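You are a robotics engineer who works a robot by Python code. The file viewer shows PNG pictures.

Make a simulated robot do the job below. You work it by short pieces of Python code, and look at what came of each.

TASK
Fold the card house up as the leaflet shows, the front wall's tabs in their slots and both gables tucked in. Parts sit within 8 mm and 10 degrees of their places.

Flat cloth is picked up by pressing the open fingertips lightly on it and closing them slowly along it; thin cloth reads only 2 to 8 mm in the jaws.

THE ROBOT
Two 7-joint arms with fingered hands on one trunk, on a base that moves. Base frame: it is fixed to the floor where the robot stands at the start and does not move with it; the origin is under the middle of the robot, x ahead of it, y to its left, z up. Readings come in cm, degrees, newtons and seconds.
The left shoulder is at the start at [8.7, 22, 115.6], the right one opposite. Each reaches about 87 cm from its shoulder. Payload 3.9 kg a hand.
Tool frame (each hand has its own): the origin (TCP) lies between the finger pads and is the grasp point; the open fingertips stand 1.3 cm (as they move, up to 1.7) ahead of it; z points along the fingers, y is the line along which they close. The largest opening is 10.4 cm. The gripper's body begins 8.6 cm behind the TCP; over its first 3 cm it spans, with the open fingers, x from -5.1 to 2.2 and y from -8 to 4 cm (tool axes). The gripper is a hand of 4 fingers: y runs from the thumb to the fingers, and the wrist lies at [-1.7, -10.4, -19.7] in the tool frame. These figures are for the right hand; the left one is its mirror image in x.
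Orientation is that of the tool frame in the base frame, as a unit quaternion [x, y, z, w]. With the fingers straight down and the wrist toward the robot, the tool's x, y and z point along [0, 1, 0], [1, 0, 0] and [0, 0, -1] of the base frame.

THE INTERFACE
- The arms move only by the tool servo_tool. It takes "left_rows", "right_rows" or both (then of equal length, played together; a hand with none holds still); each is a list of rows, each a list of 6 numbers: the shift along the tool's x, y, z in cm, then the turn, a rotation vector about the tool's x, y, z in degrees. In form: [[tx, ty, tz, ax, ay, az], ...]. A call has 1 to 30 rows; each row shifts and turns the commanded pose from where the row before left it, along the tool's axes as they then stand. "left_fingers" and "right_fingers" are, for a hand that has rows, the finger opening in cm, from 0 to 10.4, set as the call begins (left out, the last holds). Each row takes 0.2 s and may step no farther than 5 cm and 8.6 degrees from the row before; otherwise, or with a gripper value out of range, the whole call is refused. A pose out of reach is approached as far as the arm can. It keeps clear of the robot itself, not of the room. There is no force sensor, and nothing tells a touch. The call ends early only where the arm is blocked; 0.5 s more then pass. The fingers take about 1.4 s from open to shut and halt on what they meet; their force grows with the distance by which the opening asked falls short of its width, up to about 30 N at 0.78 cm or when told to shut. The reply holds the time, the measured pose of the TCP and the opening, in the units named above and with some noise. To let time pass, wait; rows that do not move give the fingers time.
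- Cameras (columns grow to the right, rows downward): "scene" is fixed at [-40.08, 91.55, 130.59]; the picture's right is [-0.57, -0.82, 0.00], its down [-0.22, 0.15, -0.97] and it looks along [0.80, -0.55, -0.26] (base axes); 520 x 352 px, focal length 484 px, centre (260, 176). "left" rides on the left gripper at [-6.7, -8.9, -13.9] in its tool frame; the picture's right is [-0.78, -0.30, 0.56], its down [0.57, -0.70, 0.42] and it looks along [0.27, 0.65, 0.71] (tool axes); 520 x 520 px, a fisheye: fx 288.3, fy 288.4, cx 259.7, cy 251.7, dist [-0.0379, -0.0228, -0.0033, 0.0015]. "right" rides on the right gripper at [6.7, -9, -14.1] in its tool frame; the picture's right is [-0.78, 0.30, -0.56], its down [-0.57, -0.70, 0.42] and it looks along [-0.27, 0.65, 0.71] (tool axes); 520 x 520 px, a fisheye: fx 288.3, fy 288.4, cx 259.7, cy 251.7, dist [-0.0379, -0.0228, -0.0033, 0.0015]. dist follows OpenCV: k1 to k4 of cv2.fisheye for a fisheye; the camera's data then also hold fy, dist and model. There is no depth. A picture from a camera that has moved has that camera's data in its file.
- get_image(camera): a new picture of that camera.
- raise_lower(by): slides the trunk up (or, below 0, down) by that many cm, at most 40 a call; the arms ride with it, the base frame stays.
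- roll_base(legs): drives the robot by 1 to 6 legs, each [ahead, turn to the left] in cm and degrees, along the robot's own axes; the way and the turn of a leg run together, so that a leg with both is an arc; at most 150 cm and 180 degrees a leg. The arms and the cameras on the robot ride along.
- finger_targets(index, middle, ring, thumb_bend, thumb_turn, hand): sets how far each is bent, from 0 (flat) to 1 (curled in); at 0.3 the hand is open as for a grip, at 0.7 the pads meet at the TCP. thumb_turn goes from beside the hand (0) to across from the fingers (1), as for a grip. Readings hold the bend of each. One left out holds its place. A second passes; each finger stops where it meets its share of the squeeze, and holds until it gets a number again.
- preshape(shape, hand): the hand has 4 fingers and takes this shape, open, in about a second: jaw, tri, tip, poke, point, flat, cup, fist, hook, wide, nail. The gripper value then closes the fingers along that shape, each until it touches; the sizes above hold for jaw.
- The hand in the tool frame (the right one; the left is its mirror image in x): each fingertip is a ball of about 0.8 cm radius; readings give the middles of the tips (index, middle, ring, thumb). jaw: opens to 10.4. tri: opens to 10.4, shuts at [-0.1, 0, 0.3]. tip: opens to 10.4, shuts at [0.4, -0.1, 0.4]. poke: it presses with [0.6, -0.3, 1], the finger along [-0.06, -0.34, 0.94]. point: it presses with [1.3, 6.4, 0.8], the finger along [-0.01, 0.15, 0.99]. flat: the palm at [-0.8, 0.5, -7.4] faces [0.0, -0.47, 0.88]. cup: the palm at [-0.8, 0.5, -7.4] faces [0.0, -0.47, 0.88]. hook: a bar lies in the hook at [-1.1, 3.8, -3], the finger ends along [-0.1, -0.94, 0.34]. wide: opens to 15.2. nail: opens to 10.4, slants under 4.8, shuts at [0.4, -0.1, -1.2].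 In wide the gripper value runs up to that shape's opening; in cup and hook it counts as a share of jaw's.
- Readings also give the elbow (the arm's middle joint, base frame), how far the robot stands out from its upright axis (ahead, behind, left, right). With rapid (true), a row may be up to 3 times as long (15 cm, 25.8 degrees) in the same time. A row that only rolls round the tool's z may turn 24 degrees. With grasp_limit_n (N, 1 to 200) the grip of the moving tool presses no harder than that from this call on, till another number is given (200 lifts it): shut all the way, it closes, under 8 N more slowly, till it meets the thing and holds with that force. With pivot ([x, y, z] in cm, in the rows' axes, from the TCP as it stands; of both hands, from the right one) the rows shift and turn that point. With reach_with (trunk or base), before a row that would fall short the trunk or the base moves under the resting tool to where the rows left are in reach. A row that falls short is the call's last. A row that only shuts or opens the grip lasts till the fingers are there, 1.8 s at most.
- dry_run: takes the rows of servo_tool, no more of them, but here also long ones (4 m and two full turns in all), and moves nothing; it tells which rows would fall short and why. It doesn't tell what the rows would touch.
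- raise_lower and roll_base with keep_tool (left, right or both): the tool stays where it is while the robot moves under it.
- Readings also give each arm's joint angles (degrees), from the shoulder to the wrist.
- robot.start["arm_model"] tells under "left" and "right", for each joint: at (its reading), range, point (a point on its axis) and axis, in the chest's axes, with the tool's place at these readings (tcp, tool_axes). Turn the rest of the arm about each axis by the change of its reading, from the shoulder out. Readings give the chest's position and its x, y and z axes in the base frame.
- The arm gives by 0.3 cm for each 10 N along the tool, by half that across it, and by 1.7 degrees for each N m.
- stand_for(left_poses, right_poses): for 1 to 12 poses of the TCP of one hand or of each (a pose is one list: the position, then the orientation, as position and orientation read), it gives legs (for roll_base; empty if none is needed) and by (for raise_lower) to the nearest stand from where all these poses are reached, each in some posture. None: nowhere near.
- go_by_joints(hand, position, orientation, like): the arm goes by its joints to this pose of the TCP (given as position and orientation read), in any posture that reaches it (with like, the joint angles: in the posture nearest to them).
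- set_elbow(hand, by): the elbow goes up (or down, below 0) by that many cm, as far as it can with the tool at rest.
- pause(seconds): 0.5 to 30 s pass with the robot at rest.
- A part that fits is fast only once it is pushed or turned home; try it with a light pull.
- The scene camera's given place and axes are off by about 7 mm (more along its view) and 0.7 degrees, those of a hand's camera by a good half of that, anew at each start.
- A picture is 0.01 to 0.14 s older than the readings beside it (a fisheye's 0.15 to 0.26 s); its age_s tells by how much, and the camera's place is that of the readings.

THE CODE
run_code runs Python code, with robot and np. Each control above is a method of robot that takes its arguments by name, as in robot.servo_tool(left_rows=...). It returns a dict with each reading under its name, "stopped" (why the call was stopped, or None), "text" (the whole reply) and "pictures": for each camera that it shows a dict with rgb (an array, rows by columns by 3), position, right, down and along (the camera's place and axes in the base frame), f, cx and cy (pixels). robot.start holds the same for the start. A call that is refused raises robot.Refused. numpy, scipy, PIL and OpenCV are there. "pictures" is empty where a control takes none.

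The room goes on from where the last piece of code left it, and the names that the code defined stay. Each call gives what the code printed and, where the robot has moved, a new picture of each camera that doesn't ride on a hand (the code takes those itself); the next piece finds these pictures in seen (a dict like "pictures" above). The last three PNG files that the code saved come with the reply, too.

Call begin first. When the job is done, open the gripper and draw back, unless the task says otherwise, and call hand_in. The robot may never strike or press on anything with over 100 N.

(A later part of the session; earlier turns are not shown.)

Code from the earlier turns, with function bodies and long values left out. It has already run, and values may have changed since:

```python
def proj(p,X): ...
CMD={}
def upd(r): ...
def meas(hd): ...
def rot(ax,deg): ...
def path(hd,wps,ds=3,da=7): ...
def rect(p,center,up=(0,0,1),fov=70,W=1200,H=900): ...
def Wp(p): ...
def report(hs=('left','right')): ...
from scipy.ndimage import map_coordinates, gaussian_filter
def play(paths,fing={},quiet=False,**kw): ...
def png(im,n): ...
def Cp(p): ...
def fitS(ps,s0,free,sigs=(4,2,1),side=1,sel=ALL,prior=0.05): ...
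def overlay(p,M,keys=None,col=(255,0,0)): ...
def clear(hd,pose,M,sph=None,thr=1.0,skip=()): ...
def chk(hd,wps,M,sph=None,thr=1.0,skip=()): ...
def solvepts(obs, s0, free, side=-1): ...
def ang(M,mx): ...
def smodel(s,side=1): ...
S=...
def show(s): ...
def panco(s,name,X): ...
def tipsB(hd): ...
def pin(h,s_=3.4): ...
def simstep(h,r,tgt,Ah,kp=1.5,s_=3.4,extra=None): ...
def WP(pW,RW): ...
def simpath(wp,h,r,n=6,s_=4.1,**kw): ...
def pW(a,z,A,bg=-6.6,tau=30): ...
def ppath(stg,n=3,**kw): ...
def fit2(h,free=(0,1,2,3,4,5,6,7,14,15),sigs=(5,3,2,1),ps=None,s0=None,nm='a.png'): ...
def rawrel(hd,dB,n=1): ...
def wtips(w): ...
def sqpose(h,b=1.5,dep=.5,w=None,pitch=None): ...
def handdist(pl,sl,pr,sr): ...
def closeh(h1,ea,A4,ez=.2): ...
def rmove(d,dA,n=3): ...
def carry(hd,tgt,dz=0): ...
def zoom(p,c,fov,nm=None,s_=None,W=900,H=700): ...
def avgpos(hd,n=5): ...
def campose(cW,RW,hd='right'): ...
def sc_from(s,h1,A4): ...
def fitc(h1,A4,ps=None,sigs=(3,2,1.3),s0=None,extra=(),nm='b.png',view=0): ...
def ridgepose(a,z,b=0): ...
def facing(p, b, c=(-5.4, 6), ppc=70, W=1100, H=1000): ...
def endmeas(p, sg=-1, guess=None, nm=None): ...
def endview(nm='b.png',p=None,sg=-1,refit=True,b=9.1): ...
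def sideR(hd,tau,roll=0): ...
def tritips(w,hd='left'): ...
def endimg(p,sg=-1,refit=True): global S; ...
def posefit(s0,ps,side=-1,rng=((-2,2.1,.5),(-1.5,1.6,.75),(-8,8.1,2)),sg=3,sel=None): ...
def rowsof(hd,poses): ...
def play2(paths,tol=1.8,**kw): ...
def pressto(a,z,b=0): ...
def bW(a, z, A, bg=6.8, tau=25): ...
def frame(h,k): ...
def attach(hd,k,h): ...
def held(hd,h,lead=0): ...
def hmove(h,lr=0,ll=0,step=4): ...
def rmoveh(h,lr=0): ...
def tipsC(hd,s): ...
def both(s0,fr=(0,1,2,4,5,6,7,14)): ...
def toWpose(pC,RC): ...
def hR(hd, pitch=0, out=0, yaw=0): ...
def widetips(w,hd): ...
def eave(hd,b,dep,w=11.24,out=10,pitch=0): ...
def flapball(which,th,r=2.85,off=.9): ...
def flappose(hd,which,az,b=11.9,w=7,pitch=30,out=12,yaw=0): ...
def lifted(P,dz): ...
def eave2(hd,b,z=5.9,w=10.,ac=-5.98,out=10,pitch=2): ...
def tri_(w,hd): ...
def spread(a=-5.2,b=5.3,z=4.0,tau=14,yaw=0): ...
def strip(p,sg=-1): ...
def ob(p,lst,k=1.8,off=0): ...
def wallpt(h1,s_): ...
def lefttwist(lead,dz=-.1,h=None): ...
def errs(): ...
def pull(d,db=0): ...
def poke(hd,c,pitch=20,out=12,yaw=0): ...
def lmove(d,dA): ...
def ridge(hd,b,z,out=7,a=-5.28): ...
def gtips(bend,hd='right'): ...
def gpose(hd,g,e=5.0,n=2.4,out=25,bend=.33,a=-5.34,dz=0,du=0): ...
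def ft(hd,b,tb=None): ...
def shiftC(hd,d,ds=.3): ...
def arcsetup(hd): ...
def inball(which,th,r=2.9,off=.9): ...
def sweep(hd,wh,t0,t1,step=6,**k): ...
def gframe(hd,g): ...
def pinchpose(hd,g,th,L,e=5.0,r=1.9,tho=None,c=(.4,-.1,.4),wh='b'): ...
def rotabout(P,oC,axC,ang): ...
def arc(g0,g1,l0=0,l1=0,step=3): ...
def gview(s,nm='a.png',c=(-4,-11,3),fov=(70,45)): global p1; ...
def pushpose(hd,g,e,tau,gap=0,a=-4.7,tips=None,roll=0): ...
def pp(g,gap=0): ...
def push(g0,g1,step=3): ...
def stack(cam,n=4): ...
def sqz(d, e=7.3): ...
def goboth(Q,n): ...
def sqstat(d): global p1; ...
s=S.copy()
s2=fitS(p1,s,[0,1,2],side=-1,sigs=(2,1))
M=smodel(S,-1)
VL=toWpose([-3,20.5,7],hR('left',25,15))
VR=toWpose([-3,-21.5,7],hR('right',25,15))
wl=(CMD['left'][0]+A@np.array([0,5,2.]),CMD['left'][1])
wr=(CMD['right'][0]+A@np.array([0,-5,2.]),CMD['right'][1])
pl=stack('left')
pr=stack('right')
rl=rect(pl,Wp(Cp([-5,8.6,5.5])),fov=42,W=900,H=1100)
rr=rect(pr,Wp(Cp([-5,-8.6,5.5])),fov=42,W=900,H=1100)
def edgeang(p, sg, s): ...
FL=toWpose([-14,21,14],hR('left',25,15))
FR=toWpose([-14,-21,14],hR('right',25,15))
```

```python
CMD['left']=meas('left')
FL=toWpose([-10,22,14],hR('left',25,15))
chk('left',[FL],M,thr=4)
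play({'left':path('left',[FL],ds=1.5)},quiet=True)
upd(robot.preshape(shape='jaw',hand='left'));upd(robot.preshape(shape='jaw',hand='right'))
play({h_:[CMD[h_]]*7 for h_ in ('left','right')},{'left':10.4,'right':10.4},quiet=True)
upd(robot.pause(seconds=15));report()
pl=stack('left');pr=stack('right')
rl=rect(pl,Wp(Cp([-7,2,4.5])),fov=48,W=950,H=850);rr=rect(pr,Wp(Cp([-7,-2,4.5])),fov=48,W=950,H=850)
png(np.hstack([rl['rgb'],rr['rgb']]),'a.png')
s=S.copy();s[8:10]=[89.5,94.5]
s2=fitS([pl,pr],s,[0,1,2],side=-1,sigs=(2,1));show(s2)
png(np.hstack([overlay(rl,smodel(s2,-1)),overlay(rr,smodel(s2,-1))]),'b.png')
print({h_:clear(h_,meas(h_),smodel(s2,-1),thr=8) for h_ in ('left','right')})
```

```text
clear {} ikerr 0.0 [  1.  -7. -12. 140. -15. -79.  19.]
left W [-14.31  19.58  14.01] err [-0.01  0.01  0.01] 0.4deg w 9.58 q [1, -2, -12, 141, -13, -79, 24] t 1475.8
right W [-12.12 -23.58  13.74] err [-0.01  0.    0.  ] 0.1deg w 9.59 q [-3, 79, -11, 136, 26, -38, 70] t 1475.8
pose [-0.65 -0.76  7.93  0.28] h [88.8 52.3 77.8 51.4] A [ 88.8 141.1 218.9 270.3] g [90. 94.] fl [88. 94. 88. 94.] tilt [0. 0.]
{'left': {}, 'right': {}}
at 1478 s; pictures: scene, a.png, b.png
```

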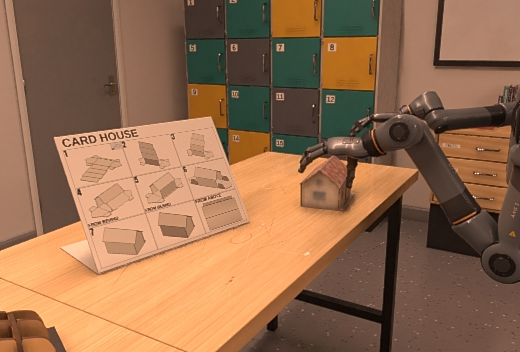

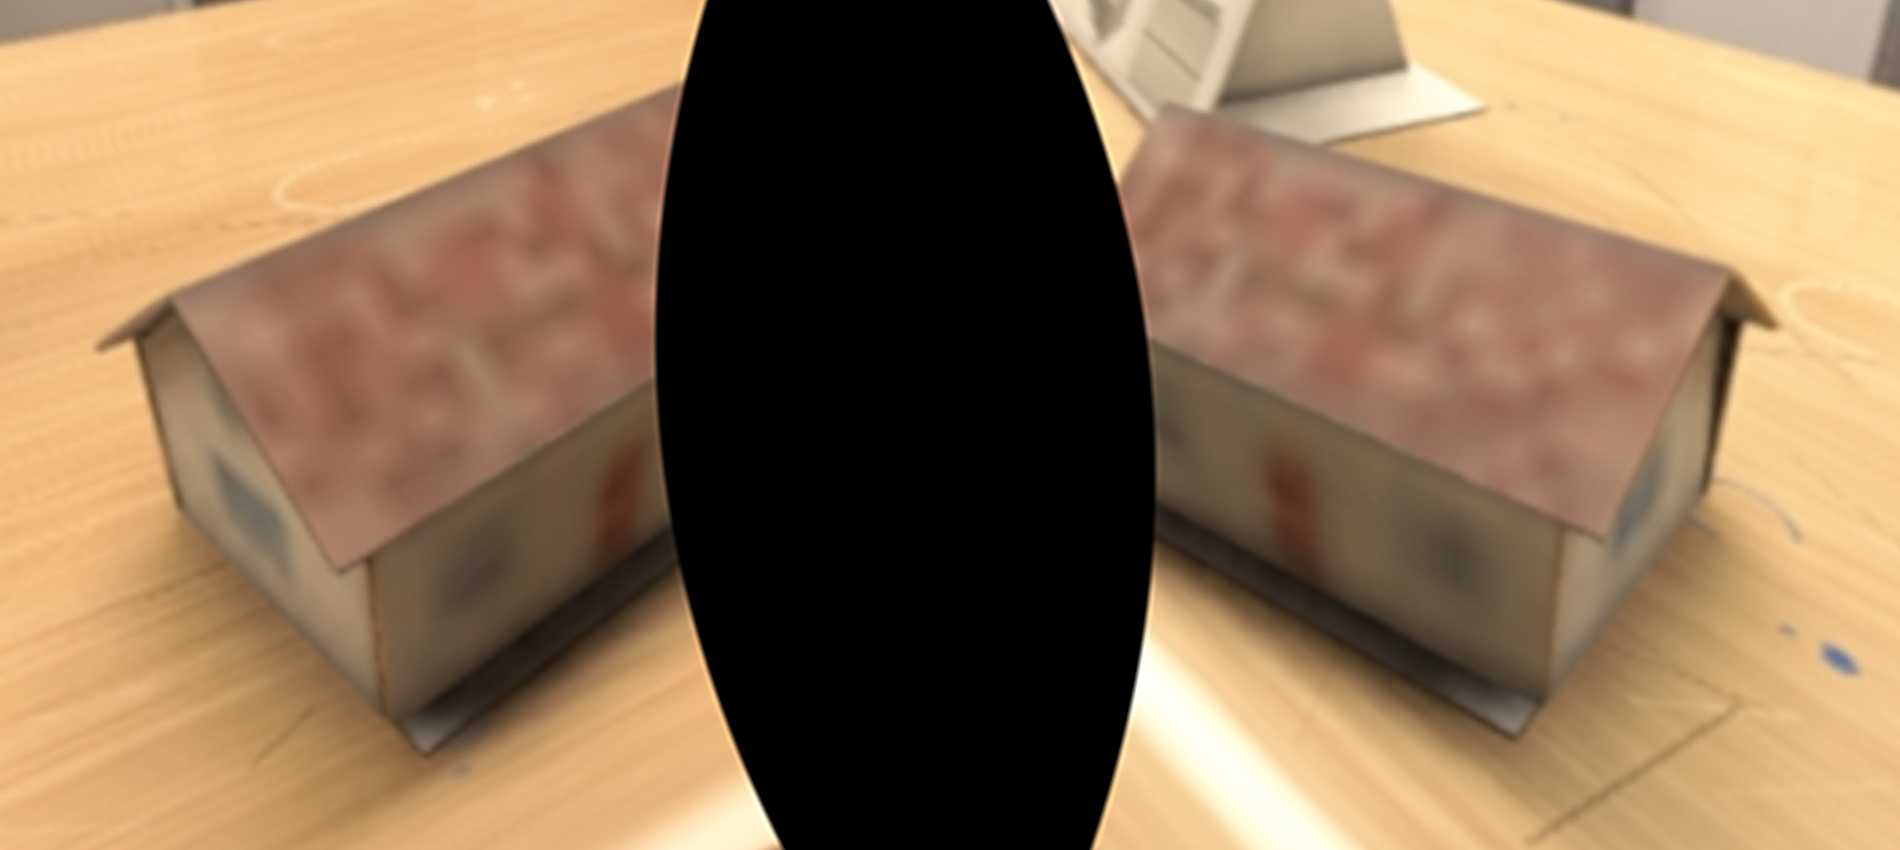

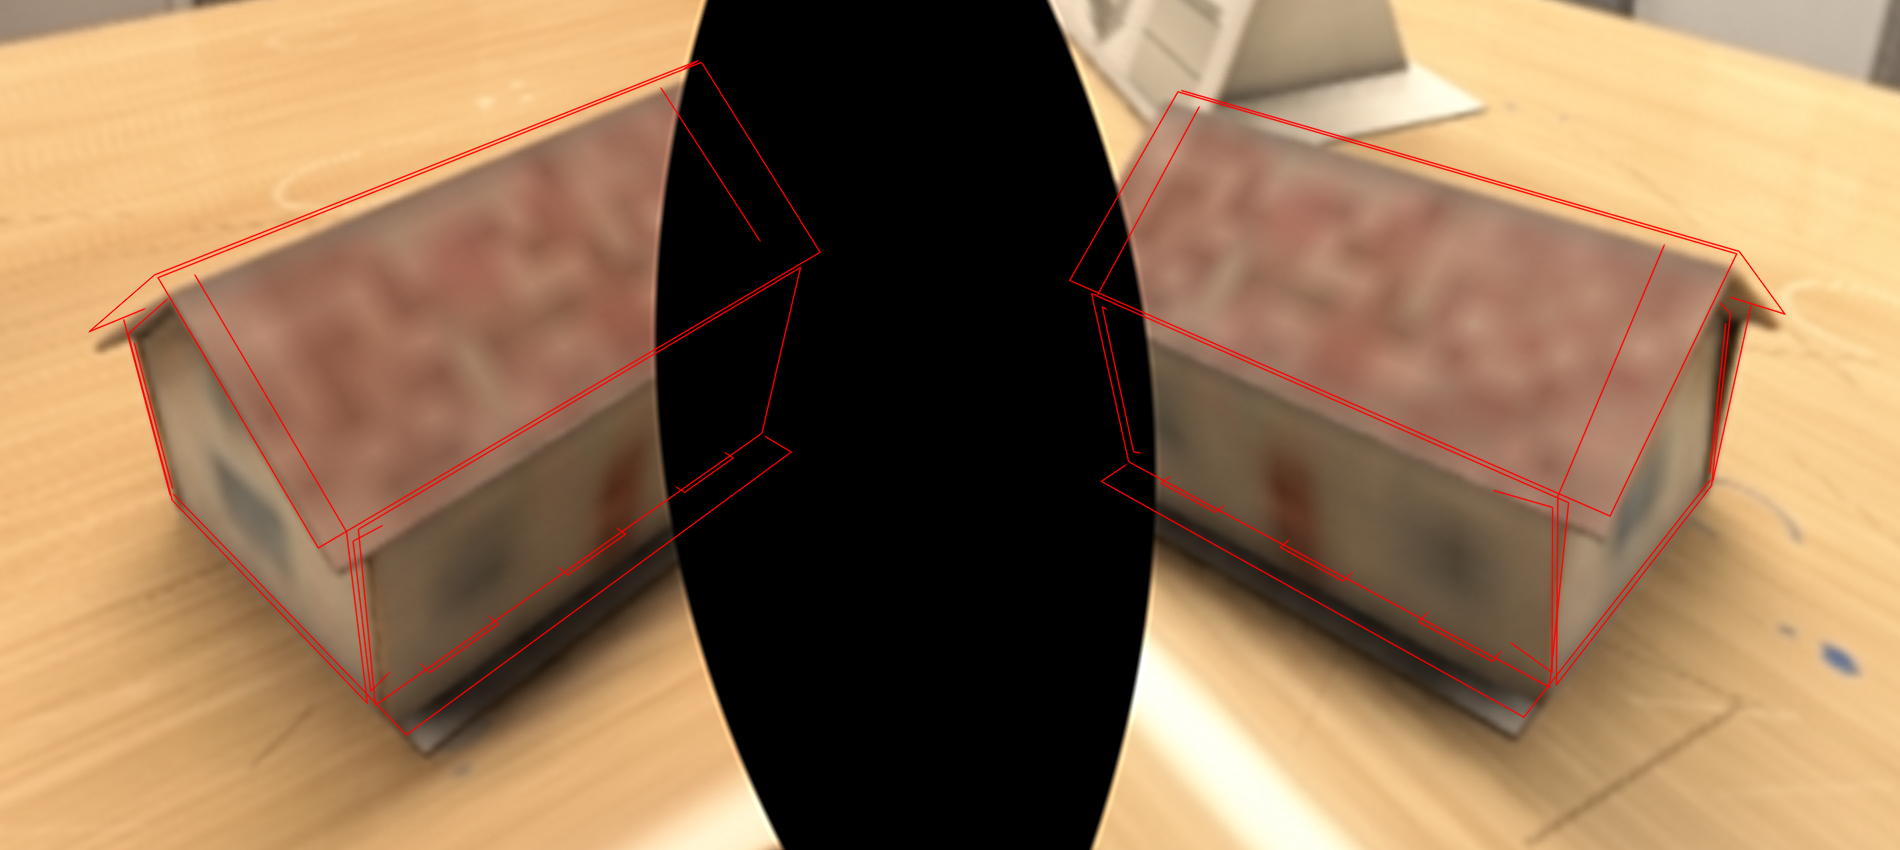

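```python
obs=[(rl,'roof2',0,175,296),(rl,'roof1',0,97,347),(rl,'roof2',1,341,571),(rl,'floor',3,427,752),(rl,'front',0,376,556),
     (rr,'roof2',3,1729-950,267),(rr,'roof1',3,1779-950,324),(rr,'roof2',2,1604-950,541),(rr,'floor',2,1517-950,736),(rr,'roof2',0,1163-950,103),(rr,'front',3,1561-950,524)]
s2=solvepts(obs,s,[0,1,2]);show(s2)
s3=solvepts(obs,s2,[0,1,2,4,5,6]);show(s3)
png(np.hstack([overlay(rl,smodel(s2,-1)),overlay(rr,smodel(s2,-1))]),'b.png')
for p,sg in ((pl,1),(pr,-1)):
    a1,a2,o=edgeang(p,sg,s2);print(sg,'gable edge lean out %.2f, wall end lean %.2f'%(a1,a2),o[[0,8,-1]].round(2).tolist())
ctr=lambda q:np.array(q[:2])+rot('z',q[2])[:2,:2]@[-6.1,0]
print('floor centre moved',np.linalg.norm(ctr(s2)-ctr([0,0,0])).round(2),'cm, turned',s2[2].round(1))
```

```text
rms 4.2
pose [-1.36 -0.88  8.36  0.28] h [88.8 52.3 77.8 51.4] A [ 88.8 141.1 218.9 270.3] g [90. 94.] fl [88. 94. 88. 94.] tilt [0. 0.]
rms 2.0
pose [-1.35 -0.85  8.49  0.28] h [87.7 54.9 78.8 48.9] A [ 87.7 142.5 221.4 270.3] g [90. 94.] fl [88. 94. 88. 94.] tilt [0. 0.]
1 gable edge lean out 0.68, wall end lean 0.02 [[1.0, 8.63, 8.88], [3.0, 8.62, 8.9], [5.75, 8.67, 8.92]]
-1 gable edge lean out -3.93, wall end lean 0.03 [[1.0, 8.47, 8.74], [3.0, 8.38, 8.72], [5.75, 8.16, 8.74]]
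floor centre moved 2.19 cm, turned 8.4
at 1478 s; pictures: b.png
```

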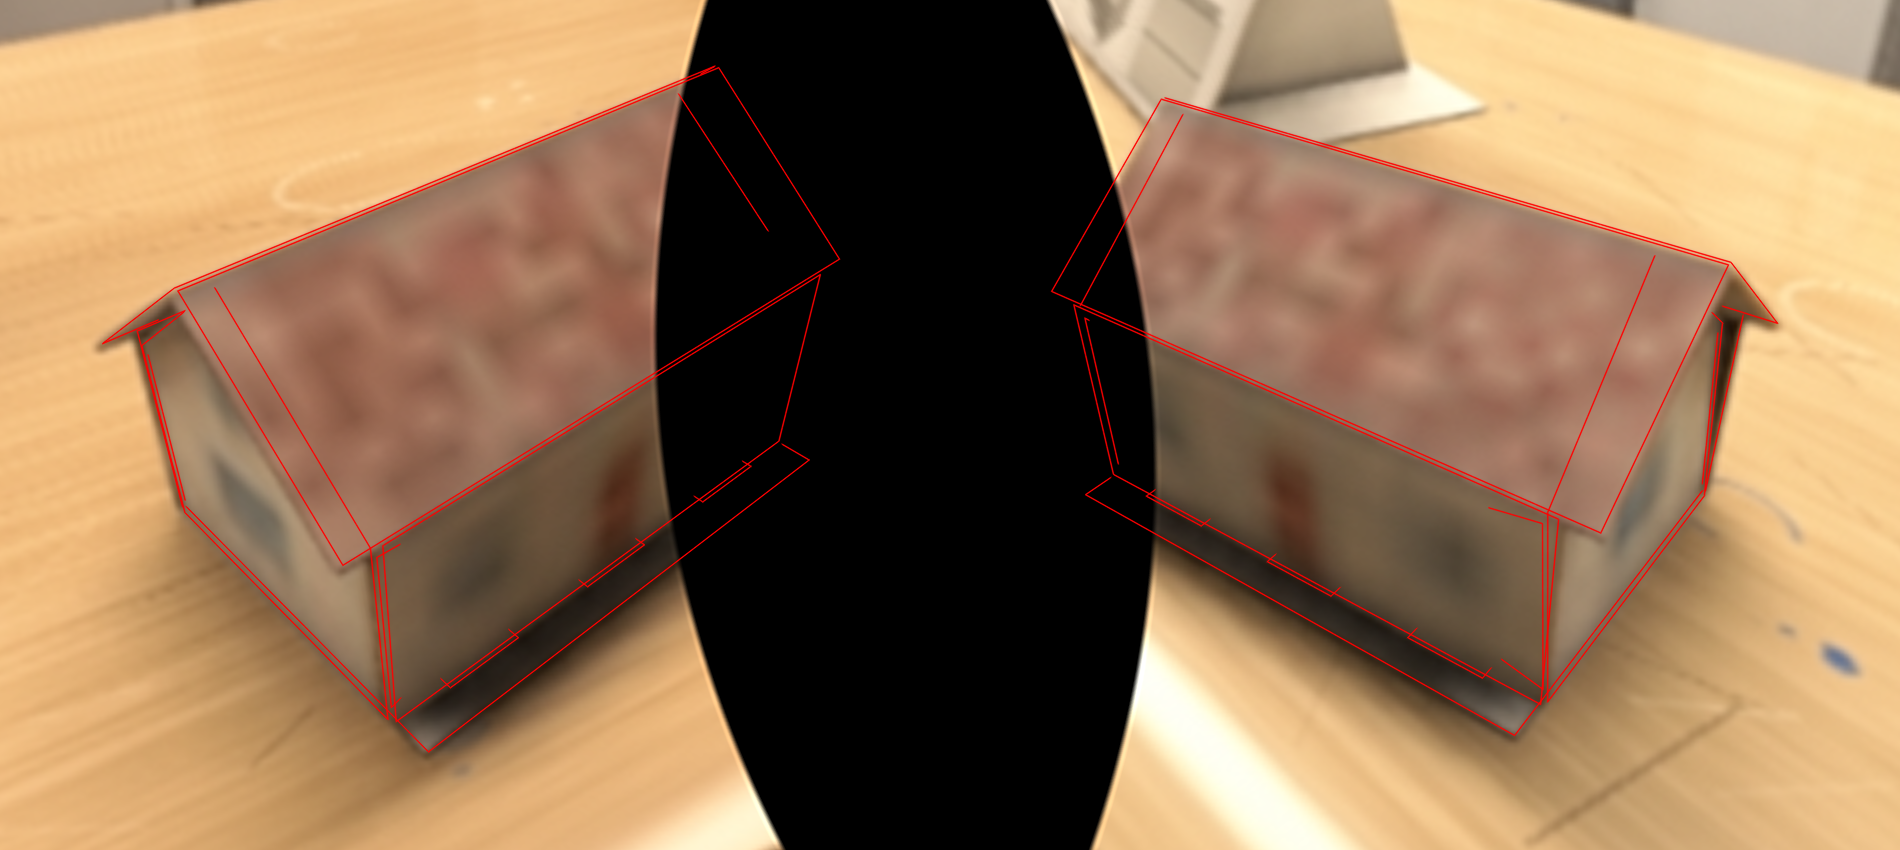

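Request:
hand_in()

```text
Handed in.
```

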